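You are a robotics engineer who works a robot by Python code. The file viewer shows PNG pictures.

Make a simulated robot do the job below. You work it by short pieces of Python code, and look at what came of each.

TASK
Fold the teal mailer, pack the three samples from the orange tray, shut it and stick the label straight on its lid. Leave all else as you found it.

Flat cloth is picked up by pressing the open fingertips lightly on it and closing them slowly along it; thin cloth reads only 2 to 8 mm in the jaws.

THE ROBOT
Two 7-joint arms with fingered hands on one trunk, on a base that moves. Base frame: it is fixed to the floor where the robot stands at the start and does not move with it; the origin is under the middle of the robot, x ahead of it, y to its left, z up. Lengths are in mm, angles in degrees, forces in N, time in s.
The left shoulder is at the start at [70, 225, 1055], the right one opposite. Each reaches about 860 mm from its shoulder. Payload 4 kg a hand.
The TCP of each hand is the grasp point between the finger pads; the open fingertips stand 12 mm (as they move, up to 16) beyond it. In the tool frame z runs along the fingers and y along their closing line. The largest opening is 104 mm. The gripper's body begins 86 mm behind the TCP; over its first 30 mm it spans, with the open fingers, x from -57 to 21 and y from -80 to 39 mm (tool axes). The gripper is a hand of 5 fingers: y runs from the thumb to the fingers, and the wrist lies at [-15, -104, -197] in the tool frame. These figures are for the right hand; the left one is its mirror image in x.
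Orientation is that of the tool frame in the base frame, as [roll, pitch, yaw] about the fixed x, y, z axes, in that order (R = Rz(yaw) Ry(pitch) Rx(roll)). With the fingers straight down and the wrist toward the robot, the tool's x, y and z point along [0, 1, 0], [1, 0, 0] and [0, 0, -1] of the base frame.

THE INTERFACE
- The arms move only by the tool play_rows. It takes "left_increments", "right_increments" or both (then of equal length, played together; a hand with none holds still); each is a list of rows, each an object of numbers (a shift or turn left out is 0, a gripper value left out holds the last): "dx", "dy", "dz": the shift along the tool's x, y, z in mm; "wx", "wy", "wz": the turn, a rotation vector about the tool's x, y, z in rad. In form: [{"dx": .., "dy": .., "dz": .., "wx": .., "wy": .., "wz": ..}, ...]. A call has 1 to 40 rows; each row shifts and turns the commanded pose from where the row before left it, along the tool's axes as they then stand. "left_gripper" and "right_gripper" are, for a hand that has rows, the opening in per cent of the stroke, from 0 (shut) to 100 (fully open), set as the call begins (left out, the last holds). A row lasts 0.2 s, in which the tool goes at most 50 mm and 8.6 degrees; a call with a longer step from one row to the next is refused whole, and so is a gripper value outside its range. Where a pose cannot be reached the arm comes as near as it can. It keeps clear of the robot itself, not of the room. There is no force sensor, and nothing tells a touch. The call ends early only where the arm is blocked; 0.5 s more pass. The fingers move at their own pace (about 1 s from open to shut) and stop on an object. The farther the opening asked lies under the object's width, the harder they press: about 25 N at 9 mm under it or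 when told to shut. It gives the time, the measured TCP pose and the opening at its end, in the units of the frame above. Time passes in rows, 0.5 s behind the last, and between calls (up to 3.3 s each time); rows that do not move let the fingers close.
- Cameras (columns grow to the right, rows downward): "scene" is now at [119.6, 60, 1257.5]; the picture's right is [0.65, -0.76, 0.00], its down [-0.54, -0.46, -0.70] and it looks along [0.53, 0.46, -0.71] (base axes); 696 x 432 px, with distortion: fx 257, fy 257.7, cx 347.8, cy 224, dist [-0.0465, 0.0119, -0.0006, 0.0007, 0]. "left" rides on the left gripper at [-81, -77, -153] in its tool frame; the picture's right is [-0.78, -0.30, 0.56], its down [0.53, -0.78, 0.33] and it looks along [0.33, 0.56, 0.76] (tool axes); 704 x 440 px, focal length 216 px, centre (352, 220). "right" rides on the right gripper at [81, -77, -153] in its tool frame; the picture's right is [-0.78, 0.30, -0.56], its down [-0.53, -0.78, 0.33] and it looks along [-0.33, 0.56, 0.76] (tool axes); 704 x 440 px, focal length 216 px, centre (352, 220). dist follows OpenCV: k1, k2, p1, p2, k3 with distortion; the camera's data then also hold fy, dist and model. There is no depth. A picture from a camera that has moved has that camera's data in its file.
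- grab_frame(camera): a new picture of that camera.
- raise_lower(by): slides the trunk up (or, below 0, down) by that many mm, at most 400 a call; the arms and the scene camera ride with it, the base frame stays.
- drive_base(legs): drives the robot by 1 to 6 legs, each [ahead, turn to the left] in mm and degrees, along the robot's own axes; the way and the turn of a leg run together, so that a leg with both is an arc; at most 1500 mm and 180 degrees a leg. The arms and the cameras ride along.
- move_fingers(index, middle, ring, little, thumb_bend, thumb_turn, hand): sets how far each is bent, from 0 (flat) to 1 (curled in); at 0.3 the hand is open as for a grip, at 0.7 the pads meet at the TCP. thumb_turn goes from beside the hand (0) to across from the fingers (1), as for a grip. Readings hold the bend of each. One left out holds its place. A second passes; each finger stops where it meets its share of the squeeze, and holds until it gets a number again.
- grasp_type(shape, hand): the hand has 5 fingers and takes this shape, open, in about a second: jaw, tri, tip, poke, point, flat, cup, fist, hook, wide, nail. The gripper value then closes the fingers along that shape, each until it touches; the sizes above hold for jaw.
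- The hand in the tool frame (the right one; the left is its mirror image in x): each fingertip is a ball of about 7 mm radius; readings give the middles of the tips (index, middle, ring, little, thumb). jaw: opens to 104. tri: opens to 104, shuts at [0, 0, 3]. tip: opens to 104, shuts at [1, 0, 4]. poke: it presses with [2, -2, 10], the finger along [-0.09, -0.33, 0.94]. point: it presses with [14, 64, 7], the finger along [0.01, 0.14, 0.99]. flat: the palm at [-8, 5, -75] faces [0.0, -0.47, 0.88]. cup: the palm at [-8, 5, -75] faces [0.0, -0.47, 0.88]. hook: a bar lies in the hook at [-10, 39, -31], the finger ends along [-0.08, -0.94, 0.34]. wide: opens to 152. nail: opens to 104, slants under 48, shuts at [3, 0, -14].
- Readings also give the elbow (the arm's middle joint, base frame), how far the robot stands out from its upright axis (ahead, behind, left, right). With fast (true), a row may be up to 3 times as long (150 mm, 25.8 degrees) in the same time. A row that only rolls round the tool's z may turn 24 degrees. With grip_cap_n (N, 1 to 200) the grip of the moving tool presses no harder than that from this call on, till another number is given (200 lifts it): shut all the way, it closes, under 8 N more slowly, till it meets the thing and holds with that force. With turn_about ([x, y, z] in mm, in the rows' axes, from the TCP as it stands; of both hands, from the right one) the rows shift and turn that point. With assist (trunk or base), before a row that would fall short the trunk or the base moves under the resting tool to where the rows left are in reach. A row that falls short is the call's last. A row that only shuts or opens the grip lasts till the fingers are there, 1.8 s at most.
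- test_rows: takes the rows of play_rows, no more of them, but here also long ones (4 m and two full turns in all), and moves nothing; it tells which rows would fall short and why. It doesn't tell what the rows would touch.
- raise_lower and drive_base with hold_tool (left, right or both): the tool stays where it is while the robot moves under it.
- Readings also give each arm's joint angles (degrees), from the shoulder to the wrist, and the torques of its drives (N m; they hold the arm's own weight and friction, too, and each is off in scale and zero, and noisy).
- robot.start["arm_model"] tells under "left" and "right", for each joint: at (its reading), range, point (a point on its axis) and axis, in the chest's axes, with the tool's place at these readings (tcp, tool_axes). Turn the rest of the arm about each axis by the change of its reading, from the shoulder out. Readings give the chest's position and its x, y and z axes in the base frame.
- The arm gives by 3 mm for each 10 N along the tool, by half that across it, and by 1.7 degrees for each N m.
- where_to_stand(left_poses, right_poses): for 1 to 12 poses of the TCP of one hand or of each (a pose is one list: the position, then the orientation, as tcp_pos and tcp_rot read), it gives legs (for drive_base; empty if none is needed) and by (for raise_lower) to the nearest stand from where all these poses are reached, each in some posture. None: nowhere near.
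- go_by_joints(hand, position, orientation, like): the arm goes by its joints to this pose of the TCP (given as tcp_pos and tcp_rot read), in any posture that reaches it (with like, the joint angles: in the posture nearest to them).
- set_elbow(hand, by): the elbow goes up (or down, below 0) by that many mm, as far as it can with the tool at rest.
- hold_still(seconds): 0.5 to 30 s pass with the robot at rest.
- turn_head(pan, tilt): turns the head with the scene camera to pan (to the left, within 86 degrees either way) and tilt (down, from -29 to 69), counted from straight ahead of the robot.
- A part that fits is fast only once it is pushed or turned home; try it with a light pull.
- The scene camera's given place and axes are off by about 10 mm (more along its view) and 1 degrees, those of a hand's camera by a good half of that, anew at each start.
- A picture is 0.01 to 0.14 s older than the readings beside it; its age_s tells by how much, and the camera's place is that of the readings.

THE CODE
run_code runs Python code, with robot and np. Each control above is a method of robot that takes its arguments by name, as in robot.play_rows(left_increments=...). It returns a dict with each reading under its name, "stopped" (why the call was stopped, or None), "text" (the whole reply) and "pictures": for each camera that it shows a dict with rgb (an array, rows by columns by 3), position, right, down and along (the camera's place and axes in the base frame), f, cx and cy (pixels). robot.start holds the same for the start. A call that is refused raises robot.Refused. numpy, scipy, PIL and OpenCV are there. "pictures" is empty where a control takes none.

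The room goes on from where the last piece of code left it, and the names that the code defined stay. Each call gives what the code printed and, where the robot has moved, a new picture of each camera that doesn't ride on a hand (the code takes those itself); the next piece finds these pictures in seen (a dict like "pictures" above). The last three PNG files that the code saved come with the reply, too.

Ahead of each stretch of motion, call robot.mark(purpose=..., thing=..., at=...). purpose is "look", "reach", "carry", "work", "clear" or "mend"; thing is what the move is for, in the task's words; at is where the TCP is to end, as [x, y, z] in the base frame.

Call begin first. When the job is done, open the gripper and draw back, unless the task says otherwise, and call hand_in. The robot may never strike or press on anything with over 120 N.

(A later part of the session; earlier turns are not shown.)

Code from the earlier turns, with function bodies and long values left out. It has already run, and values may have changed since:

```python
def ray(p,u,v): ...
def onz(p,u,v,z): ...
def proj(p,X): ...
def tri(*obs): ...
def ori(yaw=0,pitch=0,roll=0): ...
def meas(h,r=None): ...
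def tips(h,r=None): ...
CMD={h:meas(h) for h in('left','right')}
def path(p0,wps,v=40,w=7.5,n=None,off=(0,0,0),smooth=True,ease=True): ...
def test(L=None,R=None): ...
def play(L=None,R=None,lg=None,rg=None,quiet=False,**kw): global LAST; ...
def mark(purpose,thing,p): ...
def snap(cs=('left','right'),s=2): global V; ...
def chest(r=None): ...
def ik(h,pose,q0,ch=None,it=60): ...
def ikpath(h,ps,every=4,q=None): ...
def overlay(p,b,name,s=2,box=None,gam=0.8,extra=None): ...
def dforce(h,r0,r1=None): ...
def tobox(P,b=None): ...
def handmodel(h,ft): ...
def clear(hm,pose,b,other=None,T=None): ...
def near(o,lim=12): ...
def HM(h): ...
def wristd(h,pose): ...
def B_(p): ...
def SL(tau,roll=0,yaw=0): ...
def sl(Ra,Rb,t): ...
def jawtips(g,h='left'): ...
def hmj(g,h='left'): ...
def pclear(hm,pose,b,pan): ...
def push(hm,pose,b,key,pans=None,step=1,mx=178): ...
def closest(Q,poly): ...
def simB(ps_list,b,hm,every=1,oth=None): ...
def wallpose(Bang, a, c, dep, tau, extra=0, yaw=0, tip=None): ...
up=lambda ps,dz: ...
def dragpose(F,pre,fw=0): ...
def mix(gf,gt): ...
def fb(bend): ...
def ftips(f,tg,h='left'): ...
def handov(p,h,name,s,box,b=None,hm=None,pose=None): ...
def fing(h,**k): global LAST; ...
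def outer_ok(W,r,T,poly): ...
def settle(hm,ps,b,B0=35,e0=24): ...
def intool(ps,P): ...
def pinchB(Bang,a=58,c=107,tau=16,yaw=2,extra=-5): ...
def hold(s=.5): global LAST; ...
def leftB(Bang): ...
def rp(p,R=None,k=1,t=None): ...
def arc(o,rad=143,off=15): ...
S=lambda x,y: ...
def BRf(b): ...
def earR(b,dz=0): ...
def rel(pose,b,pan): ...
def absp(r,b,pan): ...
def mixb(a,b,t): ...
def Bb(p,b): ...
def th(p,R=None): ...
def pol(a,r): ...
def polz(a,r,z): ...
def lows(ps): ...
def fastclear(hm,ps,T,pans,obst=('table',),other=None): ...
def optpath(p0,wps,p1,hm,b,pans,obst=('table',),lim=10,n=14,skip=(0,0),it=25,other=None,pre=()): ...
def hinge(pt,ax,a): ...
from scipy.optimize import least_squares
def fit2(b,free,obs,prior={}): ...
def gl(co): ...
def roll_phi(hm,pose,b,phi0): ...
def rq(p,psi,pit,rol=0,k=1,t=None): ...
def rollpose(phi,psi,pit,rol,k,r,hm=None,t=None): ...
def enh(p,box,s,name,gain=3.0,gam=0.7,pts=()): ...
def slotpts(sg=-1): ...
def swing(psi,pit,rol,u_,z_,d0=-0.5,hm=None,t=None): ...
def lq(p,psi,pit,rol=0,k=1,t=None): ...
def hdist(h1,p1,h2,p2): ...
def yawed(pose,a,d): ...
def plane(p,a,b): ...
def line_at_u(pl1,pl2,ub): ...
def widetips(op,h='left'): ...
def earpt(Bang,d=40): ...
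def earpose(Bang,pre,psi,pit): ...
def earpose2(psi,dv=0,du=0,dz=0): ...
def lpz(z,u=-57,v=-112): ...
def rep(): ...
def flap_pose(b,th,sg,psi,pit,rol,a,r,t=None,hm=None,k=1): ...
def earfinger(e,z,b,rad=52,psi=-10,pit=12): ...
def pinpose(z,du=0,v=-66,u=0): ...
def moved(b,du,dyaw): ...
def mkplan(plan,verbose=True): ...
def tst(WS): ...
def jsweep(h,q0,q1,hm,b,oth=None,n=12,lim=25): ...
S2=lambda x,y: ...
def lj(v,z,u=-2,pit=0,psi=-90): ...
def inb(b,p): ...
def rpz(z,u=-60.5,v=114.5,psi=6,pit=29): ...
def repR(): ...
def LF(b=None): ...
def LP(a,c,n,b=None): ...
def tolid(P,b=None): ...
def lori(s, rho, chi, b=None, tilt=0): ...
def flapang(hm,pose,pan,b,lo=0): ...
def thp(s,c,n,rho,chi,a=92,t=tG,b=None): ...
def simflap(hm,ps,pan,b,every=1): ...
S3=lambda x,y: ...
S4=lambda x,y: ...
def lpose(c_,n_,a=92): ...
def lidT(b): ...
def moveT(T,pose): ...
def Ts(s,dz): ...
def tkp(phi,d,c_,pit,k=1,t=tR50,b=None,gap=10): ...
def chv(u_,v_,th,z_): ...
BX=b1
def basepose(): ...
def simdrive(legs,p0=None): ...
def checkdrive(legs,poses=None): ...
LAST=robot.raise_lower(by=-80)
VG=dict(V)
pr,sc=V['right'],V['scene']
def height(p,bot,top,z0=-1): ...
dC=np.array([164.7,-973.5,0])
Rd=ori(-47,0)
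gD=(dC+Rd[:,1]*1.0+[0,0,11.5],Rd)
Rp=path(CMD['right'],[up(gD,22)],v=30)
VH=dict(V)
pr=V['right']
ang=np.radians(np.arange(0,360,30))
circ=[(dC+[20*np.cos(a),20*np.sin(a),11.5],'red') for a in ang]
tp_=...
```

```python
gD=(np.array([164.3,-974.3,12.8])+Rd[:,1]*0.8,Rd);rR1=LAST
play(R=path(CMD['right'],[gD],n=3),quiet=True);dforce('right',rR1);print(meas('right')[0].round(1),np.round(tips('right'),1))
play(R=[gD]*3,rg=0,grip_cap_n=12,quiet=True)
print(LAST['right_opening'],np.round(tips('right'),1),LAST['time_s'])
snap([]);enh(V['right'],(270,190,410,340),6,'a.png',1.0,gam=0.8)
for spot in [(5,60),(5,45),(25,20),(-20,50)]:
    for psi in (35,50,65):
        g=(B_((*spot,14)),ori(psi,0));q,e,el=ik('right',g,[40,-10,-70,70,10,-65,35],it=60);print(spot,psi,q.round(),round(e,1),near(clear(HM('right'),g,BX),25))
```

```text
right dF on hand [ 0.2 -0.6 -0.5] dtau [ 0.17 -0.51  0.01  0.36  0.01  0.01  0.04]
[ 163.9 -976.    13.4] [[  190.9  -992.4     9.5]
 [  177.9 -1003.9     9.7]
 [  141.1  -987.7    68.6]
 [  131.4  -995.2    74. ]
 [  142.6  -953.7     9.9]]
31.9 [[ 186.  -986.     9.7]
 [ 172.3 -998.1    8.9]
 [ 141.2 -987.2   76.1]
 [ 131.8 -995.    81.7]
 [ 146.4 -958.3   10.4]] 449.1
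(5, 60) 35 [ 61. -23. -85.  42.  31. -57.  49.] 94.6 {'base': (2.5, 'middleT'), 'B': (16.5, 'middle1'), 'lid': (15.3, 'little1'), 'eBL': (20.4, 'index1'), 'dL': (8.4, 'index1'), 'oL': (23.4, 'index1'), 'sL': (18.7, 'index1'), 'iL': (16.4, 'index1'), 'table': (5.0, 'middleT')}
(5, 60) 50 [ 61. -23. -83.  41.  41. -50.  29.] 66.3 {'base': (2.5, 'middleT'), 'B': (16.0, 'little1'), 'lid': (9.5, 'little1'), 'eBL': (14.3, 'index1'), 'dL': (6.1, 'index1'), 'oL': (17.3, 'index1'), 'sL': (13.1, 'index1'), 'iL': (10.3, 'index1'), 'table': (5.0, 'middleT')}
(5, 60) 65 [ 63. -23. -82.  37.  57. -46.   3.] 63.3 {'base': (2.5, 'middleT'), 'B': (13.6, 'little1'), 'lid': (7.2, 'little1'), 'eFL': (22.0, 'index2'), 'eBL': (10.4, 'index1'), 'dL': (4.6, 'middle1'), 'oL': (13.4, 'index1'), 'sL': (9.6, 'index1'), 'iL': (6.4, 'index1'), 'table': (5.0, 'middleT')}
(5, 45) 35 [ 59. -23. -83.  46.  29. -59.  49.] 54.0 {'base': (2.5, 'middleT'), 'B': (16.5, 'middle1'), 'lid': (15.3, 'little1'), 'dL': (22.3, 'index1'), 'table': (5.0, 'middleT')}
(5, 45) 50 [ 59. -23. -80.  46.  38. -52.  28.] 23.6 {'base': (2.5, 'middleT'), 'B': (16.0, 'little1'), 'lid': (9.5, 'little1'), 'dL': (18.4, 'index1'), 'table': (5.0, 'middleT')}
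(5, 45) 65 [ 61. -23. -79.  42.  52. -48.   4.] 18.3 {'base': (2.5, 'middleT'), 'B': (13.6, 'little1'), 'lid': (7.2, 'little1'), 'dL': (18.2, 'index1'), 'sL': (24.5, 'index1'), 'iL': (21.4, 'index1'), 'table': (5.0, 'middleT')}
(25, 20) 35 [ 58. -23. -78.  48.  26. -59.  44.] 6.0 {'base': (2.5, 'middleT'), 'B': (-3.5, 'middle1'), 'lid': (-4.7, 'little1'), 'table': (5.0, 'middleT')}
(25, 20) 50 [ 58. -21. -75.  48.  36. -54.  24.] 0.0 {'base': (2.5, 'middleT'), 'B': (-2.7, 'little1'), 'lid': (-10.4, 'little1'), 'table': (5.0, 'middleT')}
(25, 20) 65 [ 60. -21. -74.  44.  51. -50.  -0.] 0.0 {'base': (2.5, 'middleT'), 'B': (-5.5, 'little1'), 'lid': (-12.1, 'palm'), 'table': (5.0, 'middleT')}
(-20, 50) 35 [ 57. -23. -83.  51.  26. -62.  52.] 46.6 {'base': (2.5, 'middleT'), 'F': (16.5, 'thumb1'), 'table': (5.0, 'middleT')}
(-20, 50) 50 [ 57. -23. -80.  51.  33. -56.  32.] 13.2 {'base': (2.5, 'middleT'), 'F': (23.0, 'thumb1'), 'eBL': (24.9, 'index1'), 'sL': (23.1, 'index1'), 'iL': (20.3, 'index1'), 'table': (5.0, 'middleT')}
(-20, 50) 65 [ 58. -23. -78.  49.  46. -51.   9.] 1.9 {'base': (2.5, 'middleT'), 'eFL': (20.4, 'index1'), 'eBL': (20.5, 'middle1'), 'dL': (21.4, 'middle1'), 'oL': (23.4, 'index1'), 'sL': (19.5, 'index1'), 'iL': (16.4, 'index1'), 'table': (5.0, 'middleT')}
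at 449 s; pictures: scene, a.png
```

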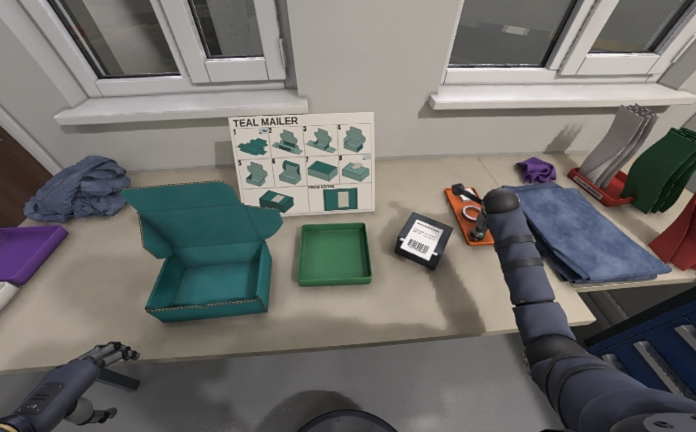

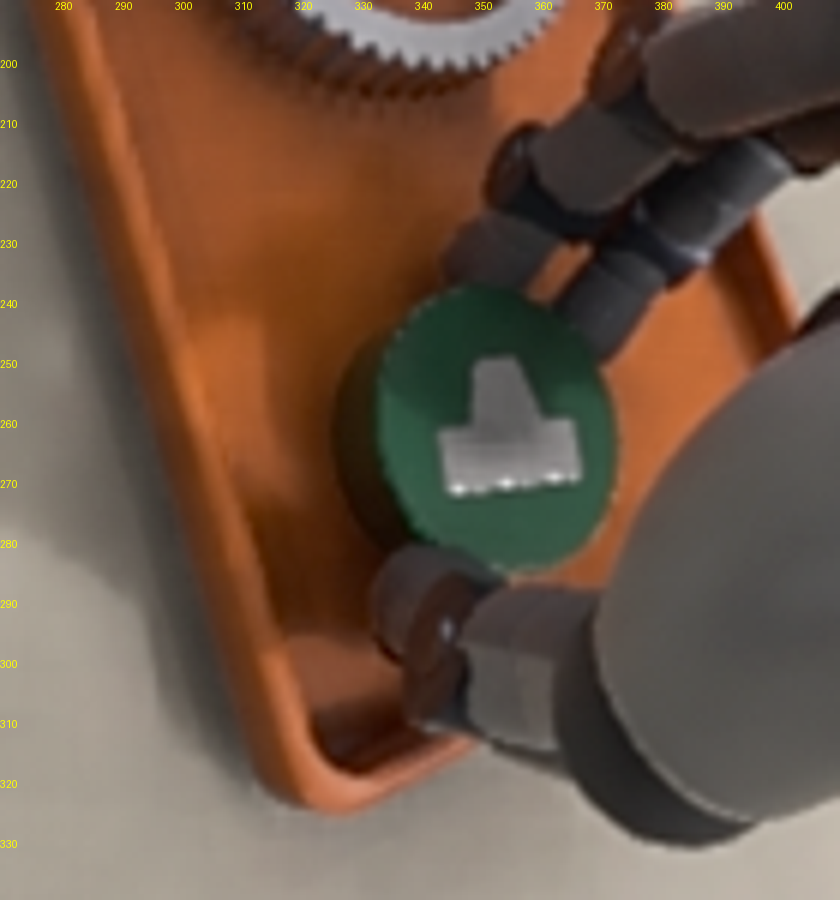

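```python
pH,pG=VH['right'],VG['right']
for nm_,a_,b_ in [('FL',(297,126),(340,180.5)),('BL',(276.5,80),(344,155.5)),('BR',(319.5,85),(369.5,170.5)),('FR',(339,124),(369.5,193.5)),('FLbot',(295,133),(337.5,184)),('trayBR',(328,85),(376.5,172)),('ring c',(324.3,180),(338.5,215.7))]:
    print(nm_,*tri((pH,*a_),(pG,*b_)),onz(pH,*a_,14).round(1))
ringpts=[(293,176),(315,149),(355,183),(331,211.5),(340,159),(305,202)]
for z_ in(11,14):
    P_=np.array([onz(pH,*q,z_)[:2] for q in ringpts]);s_=least_squares(lambda x:np.linalg.norm(P_-x[:2],axis=1)-x[2],[250,-990,34]);print(z_,s_.x.round(1),s_.fun.round(1))
print('ring inner wall',height(pH,(314,162.5),(317,155.8),0))
for z_ in (0,): print('floor edge back',[onz(pH,*q,z_).round(1) for q in [(252,79),(274,84.5)]],'floor edge right',[onz(pH,*q,z_).round(1) for q in [(338,132),(350,165),(361,197)]])
print('rim in right',[onz(pH,*q,11).round(1) for q in [(328.5,91),(344,130),(367,194)]],'rim in back',[onz(pH,*q,11).round(1) for q in [(252,70),(290,78.5),(323,86.5)]])
bp0=basepose()
for th in (3,12,16):
    ch=chv(bp0[0]-3,bp0[1]-2,th,388);print(th)
    for spot,psi in [((-22,62),50),((0,12),40),((0,-57),3),((0,-57),93)]:
        g=(B_((*spot,14)),ori(psi,0));q,e,el=ik('right',g,[40,-10,-70,70,10,-65,35],ch,it=60);print(spot,psi,q.round(),round(e,1),near(clear(HM('right'),g,BX),15))
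    for psi in(-4,):
        g=(np.array([339,-1010,14.]),ori(psi,0));q,e,el=ik('right',g,[48,27,-17,45,20,-40,14],ch,it=60);print('white',psi,q.round(),round(e,1))
```

```text
FL [ 307.16266909 -981.95200185   17.28730338] [0.9, 0.9] [ 310.8 -985.    14. ]
BL [ 356.08623666 -976.19941755   21.88550642] [0.3, 0.3] [ 365.6 -981.6   14. ]
BR [  364.32431032 -1030.51772827    19.13382779] [0.4, 0.4] [  371. -1036.    14.]
FR [  312.68123112 -1035.55594449    19.76709199] [0.1, 0.1] [  317.5 -1041.3    14. ]
FLbot [ 305.49901164 -982.34441069    9.38800111] [0.5, 0.5] [ 302.5 -979.9   14. ]
trayBR [  366.96425355 -1043.14918181    21.06855092] [1.0, 1.0] [  373.9 -1049.5    14. ]
ring c [ 250.61641318 -994.4279113    10.81874148] [0.3, 0.3] [ 249.4 -992.5   14. ]
11 [ 250.8 -997.2   35.6] [-0.8 -0.1  0.2 -1.   0.2  1.5]
14 [ 249.5 -995.    35. ] [-0.8 -0.1  0.2 -1.   0.2  1.5]
ring inner wall (array([ 277.1, -998.1,    0. ]), array([ 278.4, -997.1,   10.9]))
floor edge back [array([ 376.4, -963. ,    0. ]), array([ 374.5, -985.6,    0. ])] floor edge right [array([  317.4, -1048.4,     0. ]), array([  271.4, -1046. ,     0. ]), array([  229.3, -1042.9,    -0. ])]
rim in right [array([  367.9, -1049.3,    11. ]), array([  312. , -1048.2,    11. ]), array([  228., -1043.,    11.])] rim in back [array([ 375.6, -960.8,   11. ]), array([  375. , -1000.8,    11. ]), array([  373.3, -1043.5,    11. ])]
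3
(-22, 62) 50 [ 59. -23. -83.  48.  36. -54.  34.] 42.0 {'base': (2.5, 'middleT'), 'eFL': (13.4, 'index1'), 'eBL': (13.8, 'index1'), 'sL': (11.2, 'index1'), 'iL': (8.3, 'index1'), 'table': (5.0, 'middleT')}
(0, 12) 40 [ 54. -19. -75.  59.  24. -63.  40.] 0.0 {'base': (2.5, 'middleT'), 'table': (5.0, 'middleT')}
(0, -57) 3 [ 46. -17. -71.  68.   4. -87.  72.] 0.0 {'base': (2.5, 'middleT'), 'eBR': (8.1, 'little1'), 'oR': (8.5, 'little1'), 'sR': (1.7, 'little1'), 'iR': (1.7, 'little1'), 'table': (5.0, 'middleT')}
(0, -57) 93 [ 58.  -7. -72.  59.  73. -59. -35.] 0.0 {'base': (2.5, 'middleT'), 'lid': (14.0, 'palm'), 'eFR': (11.0, 'thumb1'), 'eBR': (10.4, 'thumb2'), 'dR': (10.8, 'wrist'), 'oR': (11.3, 'thumb1'), 'sR': (4.6, 'thumb1'), 'iR': (4.3, 'thumb1'), 'table': (5.0, 'middleT')}
white -4 [ 64.  30. -36.  19.  54. -47. -17.] 43.7
12
(-22, 62) 50 [ 54. -15. -73.  61.  26. -62.  36.] 0.0 {'base': (2.5, 'middleT'), 'eFL': (13.4, 'index1'), 'eBL': (13.8, 'index1'), 'sL': (11.2, 'index1'), 'iL': (8.3, 'index1'), 'table': (5.0, 'middleT')}
(0, 12) 40 [ 50.  -8. -70.  70.  20. -69.  43.] 0.0 {'base': (2.5, 'middleT'), 'table': (5.0, 'middleT')}
(0, -57) 3 [ 42.  -8. -64.  78.  -1. -93.  72.] 0.0 {'base': (2.5, 'middleT'), 'eBR': (8.1, 'little1'), 'oR': (8.5, 'little1'), 'sR': (1.7, 'little1'), 'iR': (1.7, 'little1'), 'table': (5.0, 'middleT')}
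(0, -57) 93 [ 56.   6. -69.  72.  68. -59. -27.] 0.0 {'base': (2.5, 'middleT'), 'lid': (14.0, 'palm'), 'eFR': (11.0, 'thumb1'), 'eBR': (10.4, 'thumb2'), 'dR': (10.8, 'wrist'), 'oR': (11.3, 'thumb1'), 'sR': (4.6, 'thumb1'), 'iR': (4.3, 'thumb1'), 'table': (5.0, 'middleT')}
white -4 [ 59.  41. -23.  19.  53. -47. -22.] 12.5
16
(-22, 62) 50 [ 52. -10. -70.  66.  24. -65.  37.] 0.0 {'base': (2.5, 'middleT'), 'eFL': (13.4, 'index1'), 'eBL': (13.8, 'index1'), 'sL': (11.2, 'index1'), 'iL': (8.3, 'index1'), 'table': (5.0, 'middleT')}
(0, 12) 40 [ 49.  -4. -67.  75.  18. -71.  44.] 0.0 {'base': (2.5, 'middleT'), 'table': (5.0, 'middleT')}
(0, -57) 3 [ 40.  -5. -61.  82.  -3. -95.  71.] 0.0 {'base': (2.5, 'middleT'), 'eBR': (8.1, 'little1'), 'oR': (8.5, 'little1'), 'sR': (1.7, 'little1'), 'iR': (1.7, 'little1'), 'table': (5.0, 'middleT')}
(0, -57) 93 [ 54.  12. -67.  77.  67. -59. -24.] 0.0 {'base': (2.5, 'middleT'), 'lid': (14.0, 'palm'), 'eFR': (11.0, 'thumb1'), 'eBR': (10.4, 'thumb2'), 'dR': (10.8, 'wrist'), 'oR': (11.3, 'thumb1'), 'sR': (4.6, 'thumb1'), 'iR': (4.3, 'thumb1'), 'table': (5.0, 'middleT')}
white -4 [ 57.  45. -13.  18.  50. -47. -25.] 0.0
at 449 s; pictures: none, as the robot has not moved
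```

```python
dest=(B_((-20,60,14)),ori(48,0))
mark('carry','sample: green disc',dest[0])
liftD=(np.array([110,-930,135.]),ori(-22,0))
Rp=path(CMD['right'],[up(CMD['right'],12)],n=2)+path(up(CMD['right'],12),[up(CMD['right'],70),liftD],v=35)
print([near(clear(HM('right'),g,BX),25) for g in Rp[2:]])
play(R=Rp,quiet=True);print(LAST['right_opening'],meas('right')[0].round(1))
snap([]);enh(V['right'],(230,150,450,370),4,'a.png',1.0,gam=0.8)
checkdrive([[45,11]])
```

```text
[{}, {}, {}, {}, {}, {}]
31.9 [ 108.8 -930.6  135.8]
end [-389.1 -523.3   14. ]
{('left', 'F'): (69.9, 'middle2', [-433.0, -530.0, 3.0]), ('left', 'table'): (47.3, 'middleT', [-433.0, -530.0, 3.0]), ('right', 'disp'): (54.4, 'middleT', [-405.0, -527.0, 10.0])}
at 451 s; pictures: scene, a.png
```

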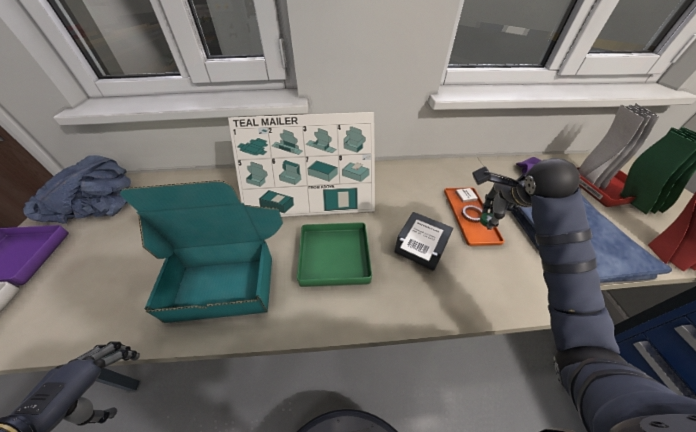

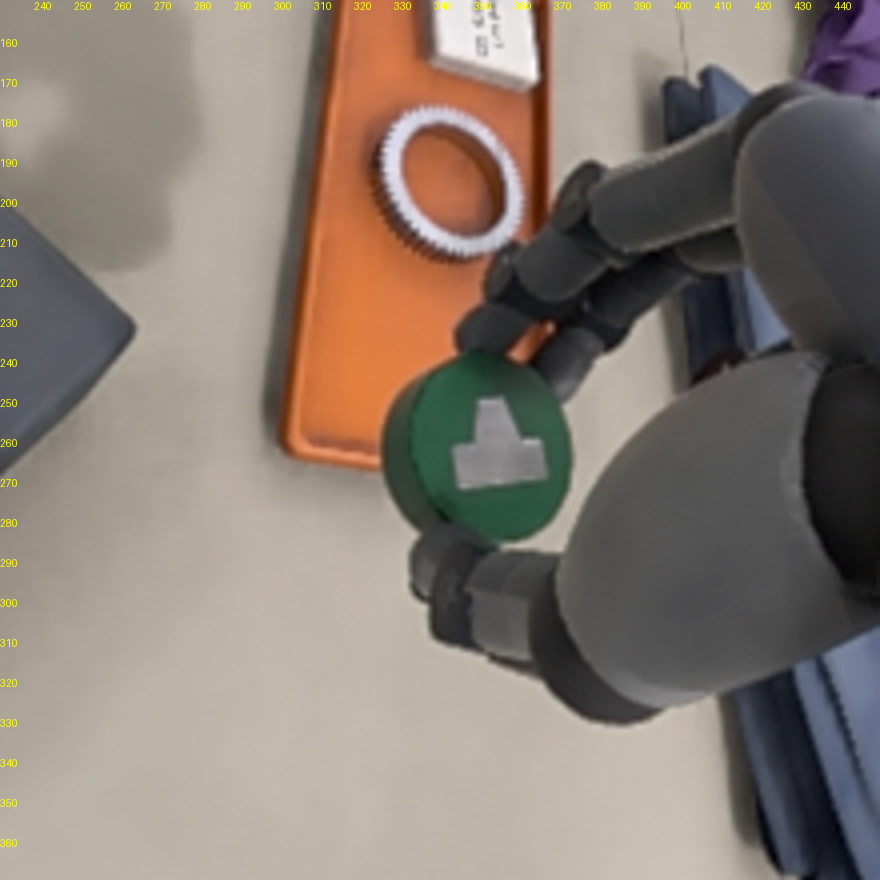

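```python
LAST=robot.drive_base(legs=[[45,11]]);print(LAST['stopped'],basepose())
for h in('left','right'): CMD[h]=meas(h)
print(CMD['right'][0].round(),chest()[0].round())
hT=HM('right')
def carry(dest,psi,zc=108):
    return [(np.array([150,-690,118.]),ori(0.25*psi,0)),(np.array([55,-480,118.]),ori(0.7*psi,0)),(dest[0]*(1,1,0)+(-8,-35,zc),dest[1]),up(dest,45)]
Rp=path(CMD['right'],carry(dest,48),v=46)
for g in Rp: print(g[0].round(),round(wristd('right',g)),near(clear(hT,g,BX,(HM('left'),meas('left'))),35))
ikpath('right',Rp,every=4);test(R=Rp+[dest])
```

```text
None [-389.44380261 -522.77517629   13.81      ]
[ 220. -814.  135.] [-392. -525.  389.]
[ 207. -792.  131.] 383 {}
[ 185. -755.  124.] 360 {}
[ 164. -717.  119.] 341 {}
[ 144. -679.  118.] 325 {}
[ 124. -640.  118.] 311 {}
[ 103. -602.  118.] 300 {}
[  84. -563.  118.] 296 {}
[  68. -523.  118.] 300 {}
[  55. -482.  118.] 312 {}
[  47. -439.  118.] 332 {'dR': (27.8, 'middle1')}
[  39. -396.  117.] 356 {'dR': (28.8, 'little1'), 'oR': (30.8, 'indexT'), 'sR': (30.8, 'indexT'), 'iR': (31.9, 'indexT')}
[  32. -354.  116.] 383 {'eFR': (32.3, 'thumbT'), 'dR': (32.1, 'little1'), 'oR': (29.8, 'thumbT'), 'sR': (29.6, 'thumbT'), 'iR': (29.7, 'thumbT')}
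[  26. -311.  115.] 414 {}
[  22. -268.  112.] 447 {}
[  20. -225.  107.] 483 {'dL': (26.6, 'index1')}
[  25. -200.   73.] 514 {'F': (29.9, 'thumb2'), 'lid': (32.7, 'little1'), 'eFL': (33.0, 'index3'), 'dL': (5.3, 'index1'), 'oL': (31.2, 'index2'), 'sL': (24.3, 'index2'), 'iL': (24.3, 'index2')}
[  28. -192.   58.] 525 {'F': (28.5, 'thumb2'), 'lid': (31.0, 'little1'), 'eFL': (21.3, 'index2'), 'eBL': (24.2, 'index2'), 'dL': (-0.3, 'index1'), 'oL': (21.0, 'index2'), 'sL': (14.1, 'index2'), 'iL': (14.1, 'index2')}
0 [ 18.  36.   5. 114.  24. -97.  26.] 0.0 elbow [-126. -894.  142.]
4 [ 19.  40. -18. 129.  31. -94.  34.] 0.0 elbow [-121. -903.  152.]
8 [ 38.  28. -49. 129.  27. -97.  44.] 0.0 elbow [ -49. -820.  161.]
12 [ 54.   6. -69. 107.  27. -91.  52.] 0.0 elbow [  -1. -680.  202.]
16 [ 60. -10. -80.  77.  29. -72.  51.] 0.0 elbow [ -16. -589.  229.]
18 rows: every row is in reach
right fingertips at the last pose, as now bent (base frame): [[662.0, 223.0, 795.0], [679.0, 215.0, 795.0], [682.0, 184.0, 864.0], [692.0, 178.0, 869.0], [651.0, 176.0, 796.0]]
at 453 s; pictures: scene
```

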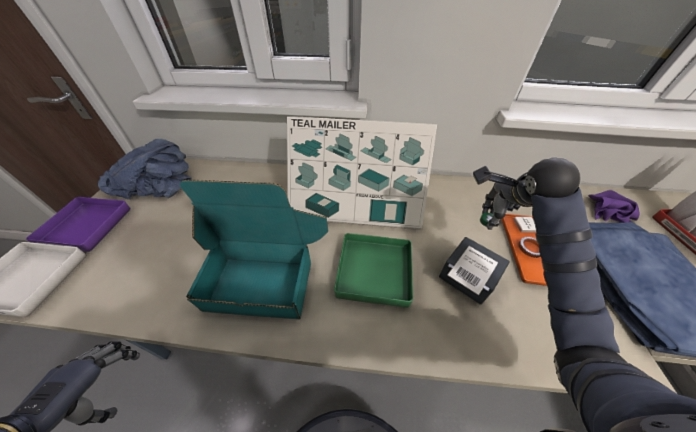

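```python
Rq=ori(50,0)
dest=(B_((-26,59,14.2)),Rq)
WS=[(np.array([150,-690,118.]),ori(12,0)),(np.array([52,-480,118.]),ori(35,0)),(B_((-26,-20,112)),Rq),(B_((-26,28,70)),Rq),(B_((-26,50,32)),Rq)]
Rp=path(CMD['right'],WS,v=46)
for g in Rp[-6:]+[dest]: print(tobox(g[0]).round(),near(clear(hT,g,BX),18))
mark('carry','sample: green disc',dest[0])
play(R=Rp,quiet=True);print(LAST['right_opening'],tobox(meas('right')[0]).round(1))
snap([]);overlay(V['right'],BX,'r.png',2)
```

```text
[ -23. -102.  117.] {}
[-25. -58. 115.] {}
[-26. -15. 111.] {}
[-26.  18.  83.] {}
[-26.  43.  48.] {}
[-26.  50.  32.] {}
[-26.  59.  14.] {'base': (2.7, 'middleT'), 'F': (17.1, 'thumb1'), 'eFL': (15.5, 'index1'), 'sL': (14.1, 'index1'), 'iL': (11.3, 'index1'), 'table': (5.2, 'middleT')}
32.1 [-27.   46.6  32.7]
at 456 s; pictures: scene, r.png
```

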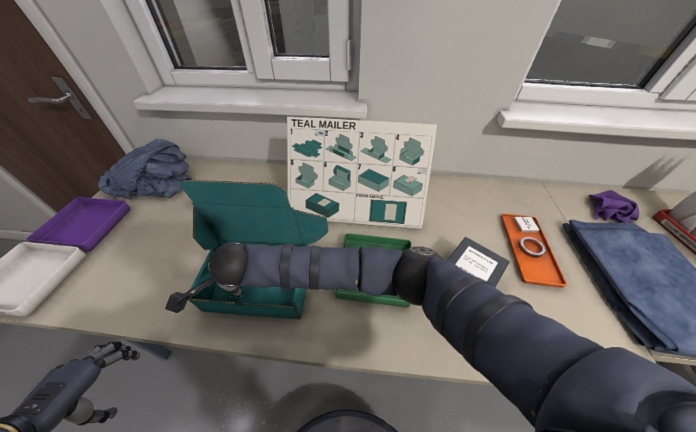

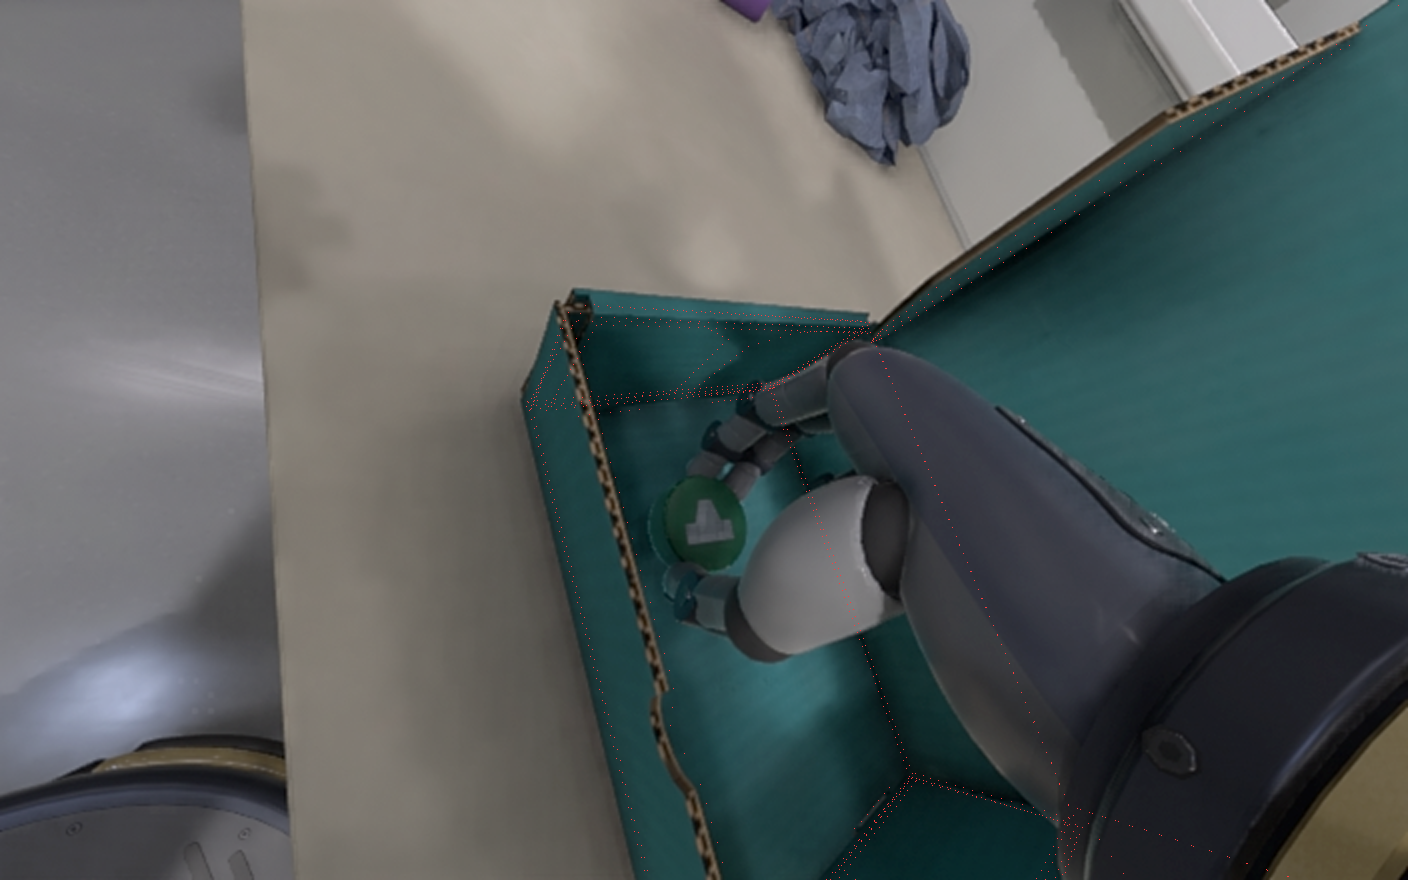

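```python
VI=dict(V);rR1=LAST
e_=meas('right')[0]-CMD['right'][0]
dn=(B_((-25,60,12.8))-e_*np.array([1,1,.5]),Rq)
play(R=path(CMD['right'],[dn],n=3),quiet=True);print(meas('right')[0].round(1),tobox(meas('right')[0]).round(1));dforce('right',rR1)
mark('clear','sample: green disc',B_((-26,-20,112)))
play(R=[dn],rg=43,quiet=True);print(LAST['right_opening'])
snap([]);enh(V['right'],(270,190,410,340),5,'a.png',1.6,gam=0.8)
sc=V['scene'];enh(sc,(490,205,580,295),10,'b.png',1.0,gam=0.9)
```

```text
[  23.5 -190.    12.5] [-24.6  62.4  13.5]
right dF on hand [ 0.   1.4 -1.7] dtau [ 0.83  0.14  0.19 -0.12 -0.01 -0.16 -0.01]
43.8
at 459 s; pictures: scene, a.png, b.png
```

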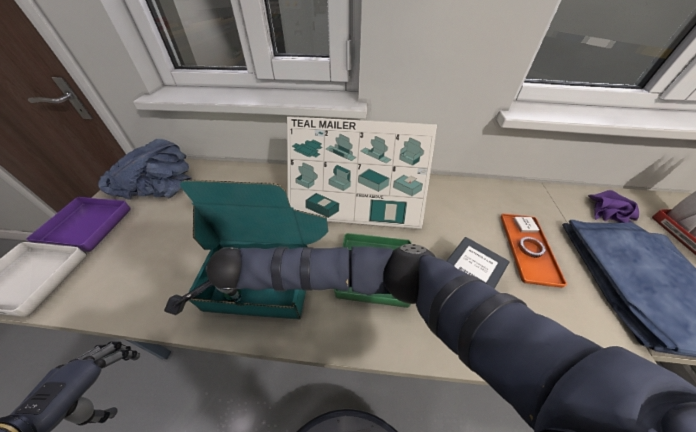

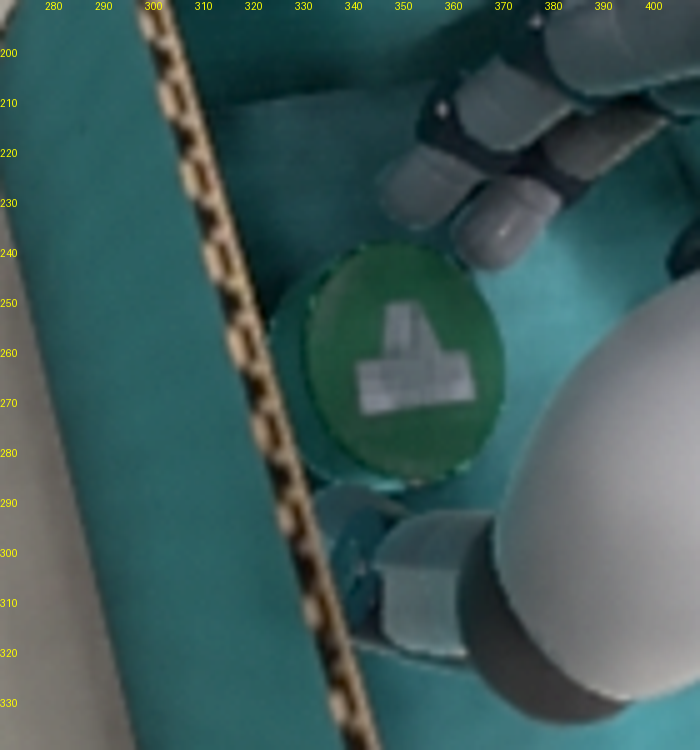

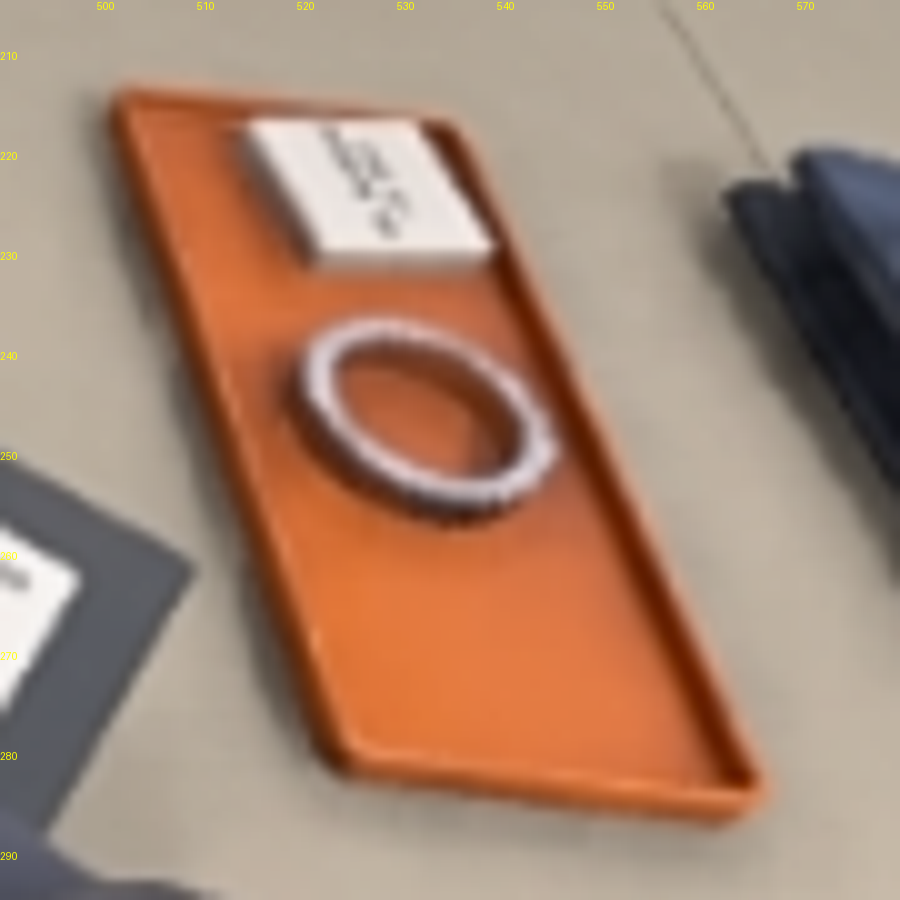

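```python
BX.update(v=BX['v']+2.5)
hT=HM('right');rC=np.array([250.5,-995.5,0]);Rg=ori(22,0);gRg=(rC+[0,0,11.5],Rg)
m=meas('right')[0]
ex0=(CMD['right'][0]+[0,-2,15],Rq)
WS=[(B_((-27,35,55)),Rq),(B_((-27,-15,108)),Rq),(np.array([52,-480,118.]),ori(40,0)),(np.array([150,-720,118.]),ori(30,0)),(np.array([238,-950,100.]),Rg),up(gRg,26)]
Rp=path(CMD['right'],[ex0],n=2)+path(ex0,WS,v=47)
h74=handmodel('right',np.array([[8.5,46,4],[-8.9,46,4],[-24.6,-7.1,-55.2],[-36.8,-8.3,-60.6],[-0.3,-46,3.5]]))
for i,g in enumerate(Rp): print(i,g[0].round(),near(clear(hT if i<7 else h74,g,BX),18))
ikpath('right',Rp+[gRg],every=5);test(R=Rp+[gRg])
```

```text
0 [  24. -190.   19.] {'base': (8.7, 'middleT'), 'F': (17.7, 'thumb1'), 'eFL': (13.2, 'index1'), 'eBL': (13.0, 'index1'), 'dL': (16.3, 'middle1'), 'oL': (14.7, 'index1'), 'sL': (11.1, 'index1'), 'iL': (7.7, 'index1'), 'table': (11.2, 'middleT')}
1 [  24. -191.   26.] {'base': (16.3, 'middleT'), 'eFL': (14.3, 'index1'), 'eBL': (14.7, 'index1'), 'dL': (13.7, 'middle1'), 'oL': (15.7, 'index1'), 'sL': (10.6, 'index1'), 'iL': (8.7, 'index1')}
2 [  23. -209.   47.] {}
3 [  23. -237.   83.] {}
4 [  25. -273.  108.] {}
5 [  29. -318.  113.] {}
6 [  34. -364.  115.] {}
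7 [  40. -409.  117.] {}
8 [  47. -454.  118.] {}
9 [  56. -499.  118.] {}
10 [  70. -543.  118.] {}
11 [  88. -585.  118.] {}
12 [ 107. -626.  118.] {}
13 [ 127. -668.  118.] {}
14 [ 146. -710.  118.] {}
15 [ 163. -752.  118.] {}
16 [ 180. -795.  116.] {}
17 [ 197. -837.  114.] {}
18 [ 213. -880.  111.] {}
19 [ 229. -922.  105.] {}
20 [ 242. -963.   92.] {}
21 [ 249. -987.   54.] {}
22 [ 250. -996.   38.] {}
0 [ 60.  -9. -86.  73.  30. -65.  52.] 0.0 elbow [ -18. -589.  228.]
5 [ 66.  12. -81. 108.  38. -80.  58.] 0.0 elbow [  33. -705.  263.]
10 [ 64.  54. -78. 132.  43. -71.  57.] 0.0 elbow [ -23. -928.  303.]
15 [ 61.  83. -73. 117.  66. -47.  27.] 0.0 elbow [ -140. -1030.   366.]
20 [ 55.  85. -70.  78. 104. -40. -23.] 0.0 elbow [ -149. -1034.   368.]
23 [ 44.  76. -65.  63. 116. -35. -41.] 0.0 elbow [ -126. -1018.   328.]
24 rows: every row is in reach
right fingertips at the last pose, as now bent (base frame): [[1123.0, -481.0, 794.0], [1135.0, -494.0, 794.0], [1116.0, -530.0, 854.0], [1123.0, -540.0, 862.0], [1082.0, -526.0, 795.0]]
at 459 s; pictures: scene
```

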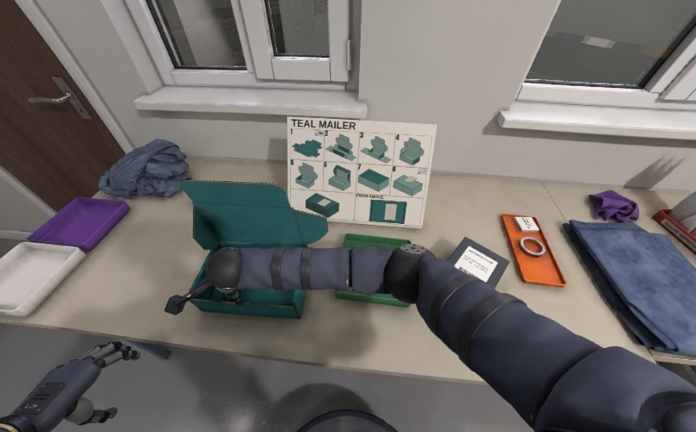

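```python
play(R=Rp[:7],quiet=True)
snap([]);enh(V['right'],(200,120,450,370),4,'c.png',1.5,gam=0.8)
mark('reach','sample: gear ring',gRg[0])
play(R=path(CMD['right'],WS[2:],v=47),rg=74)
snap([]);VJ=dict(V);pr=V['right'];print(LAST['right_fingertips'])
circ=[(rC+[35*np.cos(a),35*np.sin(a),11.5],'red') for a in ang]
tp_=[(np.array(tips('right')[i])*(1,1,0)+(0,0,7),'yellow') for i in (0,1,4)]
enh(pr,(260,150,430,340),5,'a.png',1.0,gam=0.8,pts=circ+tp_)
```

```text
t 464.5 rows 17 chest z 1174.5
left tcp [-203.5  -78.5   45.5] err [ 0.3  0.9 -1.3] rot err [0. 0. 0.] open 74.5 jaw elbow [-646. -140.  269.]
   tips [[-158.9, -80.7, 51.6], [-160.7, -63.2, 51.2], [-162.5, -46.9, 55.1], [-168.7, -33.1, 67.3], [-246.5, -82.3, 33.4]]
   q [-65.8, 37.2, 40.2, 136.7, 56.1, -33.5, -5.8] tau [-3.13, 5.03, 3.67, 2.88, -0.07, 1.35, -0.01]
right tcp [ 249.1 -995.6   39.1] err [-1.4 -0.1  1.6] rot err [ 0.  -0.   0.1] open 77.1 tri elbow [ -135. -1023.   346.]
   tips [[286.9, -970.5, 34.8], [295.4, -986.9, 35.6], [251.5, -1021.8, 94.2], [255.6, -1032.5, 101.0], [205.3, -1013.5, 36.5]]
   q [54.7, 79.9, -75.9, 66.3, 116.7, -36.4, -38.5] tau [7.95, 9.45, 6.87, -1.25, 0.1, 0.79, 0.04]
[[9.1, 44.5, 4.3], [-9.3, 46.2, 3.5], [-25.1, -7.6, -55.1], [-36.6, -7.8, -61.9], [-0.1, -47.3, 2.6]]
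at 464 s; pictures: scene, c.png, a.png
```

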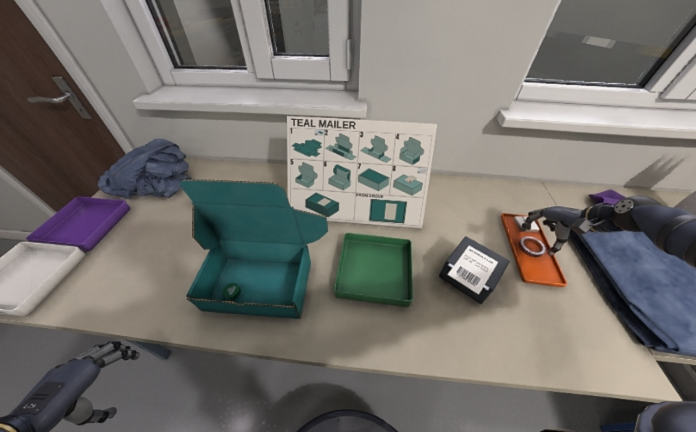

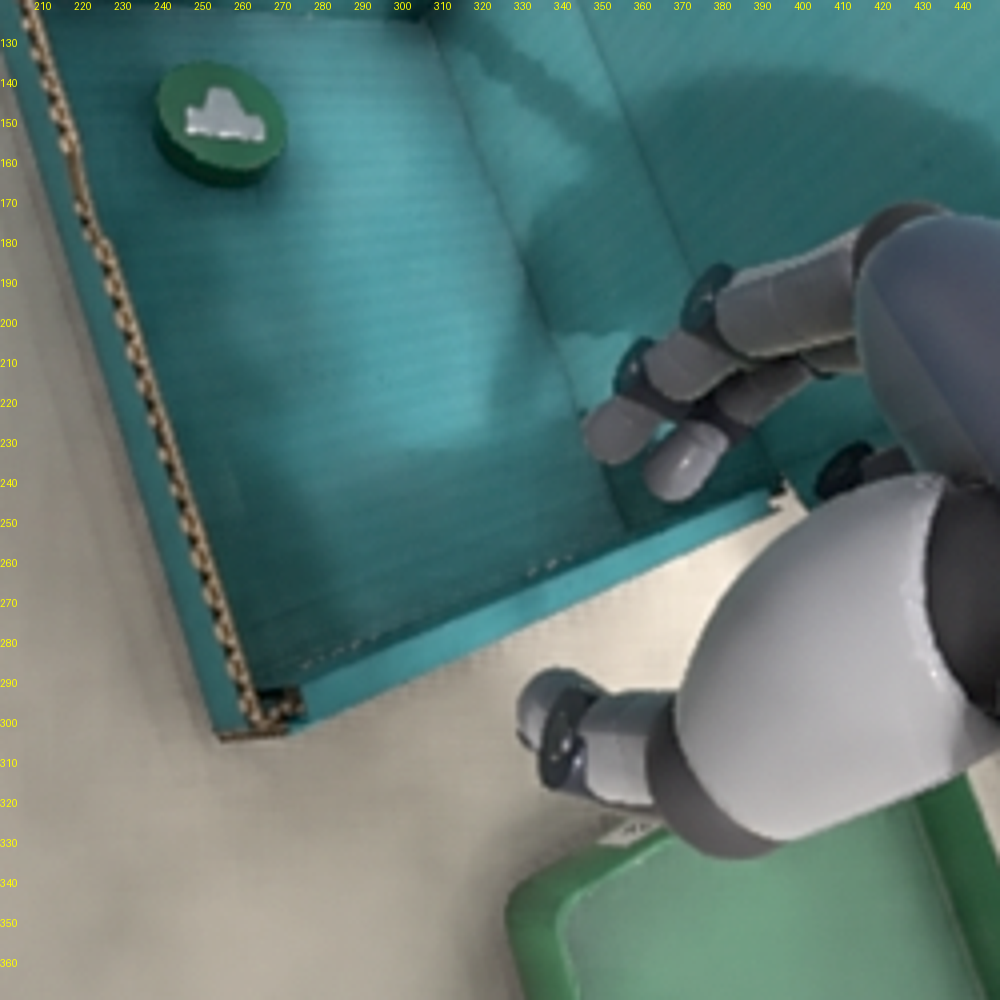

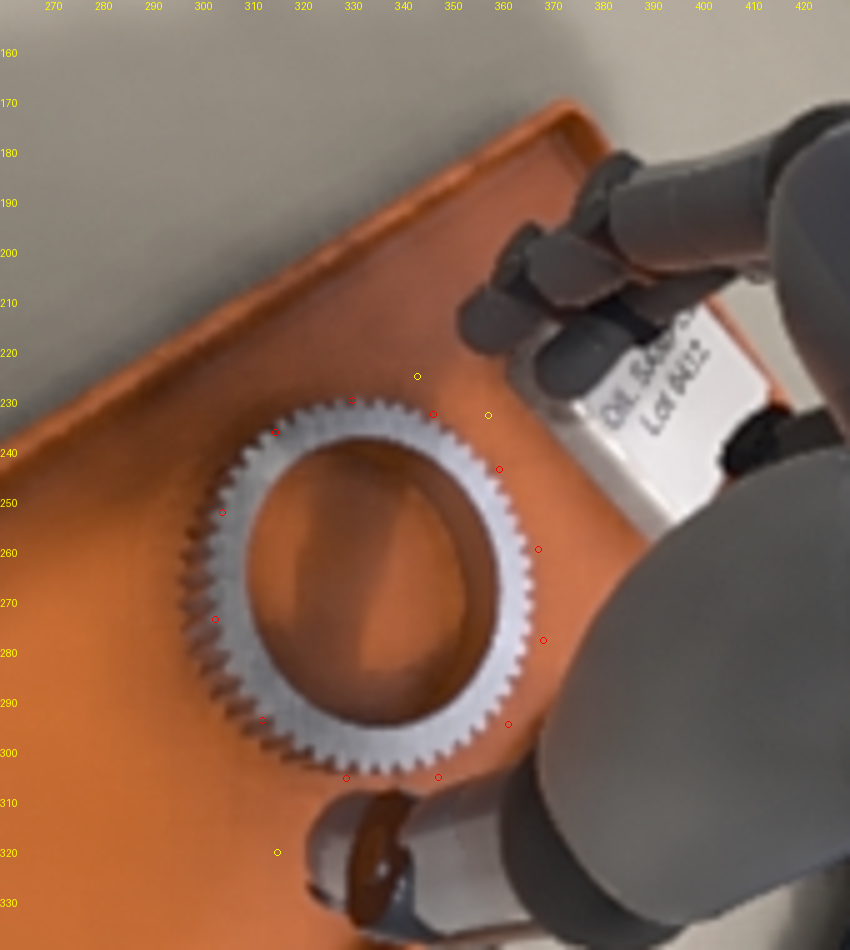

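```python
rR1=LAST
gRg=(np.array([250.3,-993.8,10.8]),Rg)
play(R=path(CMD['right'],[gRg],n=3),quiet=True);dforce('right',rR1);print(meas('right')[0].round(1),np.round(tips('right'),1)[[0,1,4]])
play(R=[gRg]*2,rg=0,grip_cap_n=18,quiet=True)
print(LAST['right_opening'],np.round(tips('right'),1)[[0,1,4]],LAST['time_s'])
snap([]);enh(V['right'],(260,150,430,340),5,'a.png',1.0,gam=0.8)
```

```text
right dF on hand [ 1.5 -0.4 -2.1] dtau [ 0.75  0.35  0.04 -0.12  0.17 -0.22 -0.02]
[ 251.7 -995.1   10.6] [[  289.5  -969.9     6.3]
 [  298.   -986.3     7.1]
 [  207.9 -1013.      8. ]]
58.8 [[  281.2  -972.8     6.4]
 [  286.3  -990.8     6.5]
 [  214.6 -1009.6     7.3]] 467.0
at 467 s; pictures: scene, a.png
```

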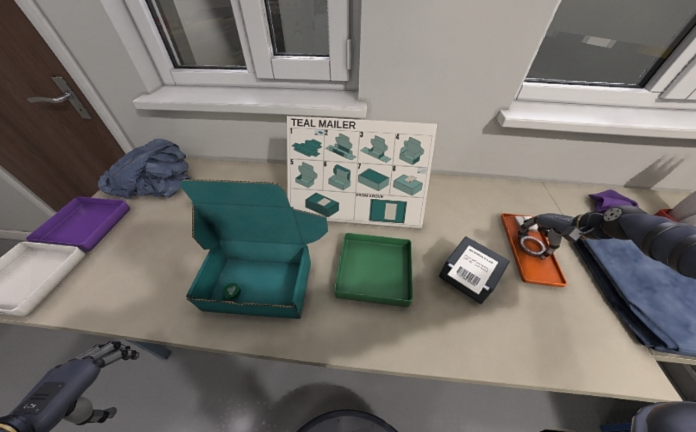

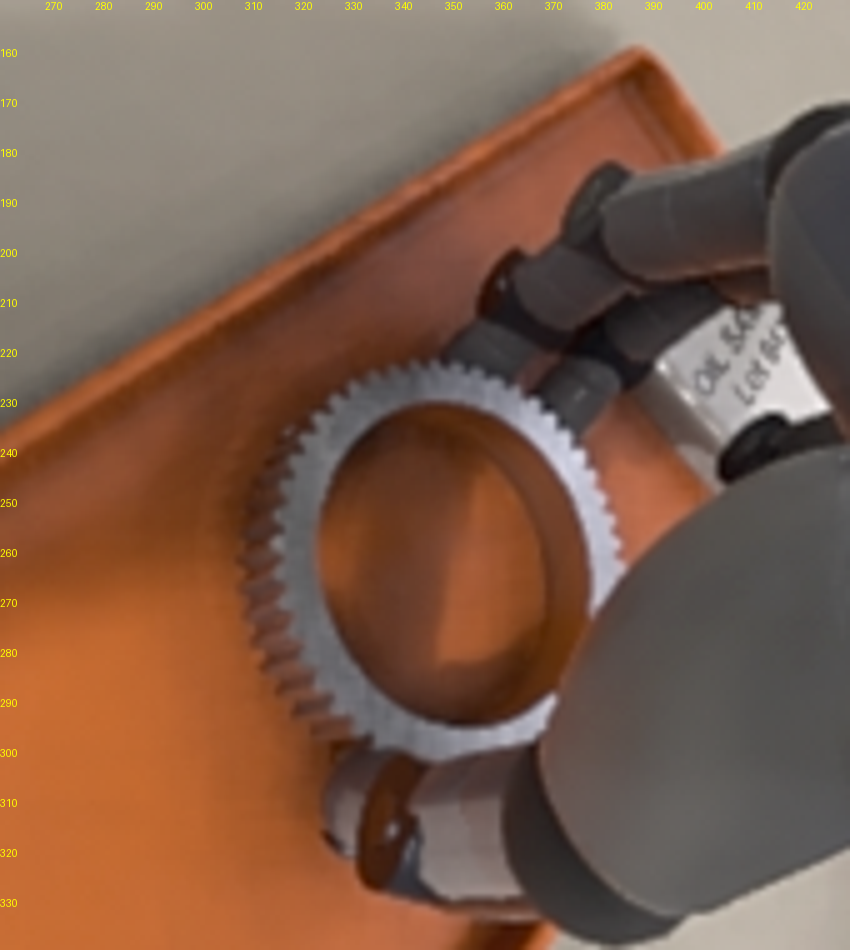

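```python
hT=HM('right')
for spot,psi in [((3,8),30),((3,8),45),((6,8),30),((0,8),55)]:
    g=(B_((*spot,11)),ori(psi,0));print(spot,psi,near(clear(h74,g,BX),20),near(clear(h74,up(g,40),BX),20),near(clear(h74,up(g,80),BX),20))
for spot,psi in [((-12,-56),3),((-12,-56),15),((-12,-56),30),((-15,-58),45)]:
    g=(B_((*spot,12)),ori(psi,0));print(spot,psi,near(clear(h74,g,BX),15))
Rq=ori(40,0);dest=(B_((2,8,11)),Rq)
l1=up(CMD['right'],14)
Rp=path(CMD['right'],[l1],n=2)+path(l1,[(np.array([238,-970,95.]),Rg),(np.array([150,-720,120.]),ori(26,0)),(np.array([45,-480,120.]),ori(35,0)),(B_((-16,-25,112)),Rq),(B_((-3,6,60)),Rq),up(dest,17)],v=42)
print([near(clear(hT,g,BX),20) for g in Rp[2:]]);test(R=Rp)
```

```text
(3, 8) 30 {'base': (-0.0, 'thumbT'), 'B': (6.1, 'middle1'), 'lid': (15.0, 'middle1'), 'table': (2.5, 'thumbT')} {'B': (8.6, 'middle2'), 'lid': (4.6, 'middle1')} {'lid': (1.1, 'middle1')}
(3, 8) 45 {'base': (-0.0, 'thumbT'), 'B': (12.6, 'middle1'), 'lid': (13.3, 'little1'), 'table': (2.5, 'thumbT')} {'B': (14.8, 'middle2'), 'lid': (9.8, 'little1')} {'lid': (6.2, 'little1')}
(6, 8) 30 {'base': (-0.0, 'thumbT'), 'B': (3.1, 'middle1'), 'lid': (12.3, 'middle1'), 'table': (2.5, 'thumbT')} {'B': (5.6, 'middle2'), 'lid': (1.6, 'middle1')} {'lid': (-1.9, 'middle1')}
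(0, 8) 55 {'base': (-0.0, 'thumbT'), 'B': (17.7, 'little1'), 'lid': (13.6, 'little1'), 'table': (2.5, 'thumbT')} {'lid': (10.0, 'little1')} {'lid': (6.5, 'little1')}
(-12, -56) 3 {'base': (1.0, 'thumbT'), 'F': (7.9, 'thumb2'), 'eFR': (13.7, 'little2'), 'eBR': (9.0, 'little1'), 'oR': (8.9, 'little1'), 'sR': (2.1, 'little1'), 'iR': (2.1, 'little1'), 'table': (3.5, 'thumbT')}
(-12, -56) 15 {'base': (1.0, 'thumbT'), 'F': (8.9, 'thumb2'), 'eBR': (13.2, 'little1'), 'oR': (14.2, 'little1'), 'sR': (7.3, 'little1'), 'iR': (7.3, 'little1'), 'table': (3.5, 'thumbT')}
(-12, -56) 30 {'base': (1.0, 'thumbT'), 'F': (13.2, 'thumb2'), 'sR': (12.2, 'littleT'), 'iR': (12.0, 'littleT'), 'table': (3.5, 'thumbT')}
(-15, -58) 45 {'base': (1.0, 'thumbT'), 'sR': (13.4, 'thumb1'), 'iR': (11.6, 'thumb2'), 'table': (3.5, 'thumbT')}
[{}, {}, {}, {}, {}, {}, {}, {}, {}, {}, {}, {}, {}, {}, {}, {}, {}, {}, {}, {}, {}, {'B': (18.5, 'middle1'), 'lid': (15.6, 'little1')}, {'base': (17.0, 'indexT'), 'B': (15.1, 'middle1'), 'lid': (14.7, 'little1'), 'table': (19.5, 'indexT')}]
25 rows: every row is in reach
right fingertips at the last pose, as now bent (base frame): [[710.0, 193.0, 809.0], [724.0, 183.0, 809.0], [715.0, 140.0, 871.0], [724.0, 133.0, 878.0], [676.0, 126.0, 810.0]]
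at 467 s; pictures: scene
```

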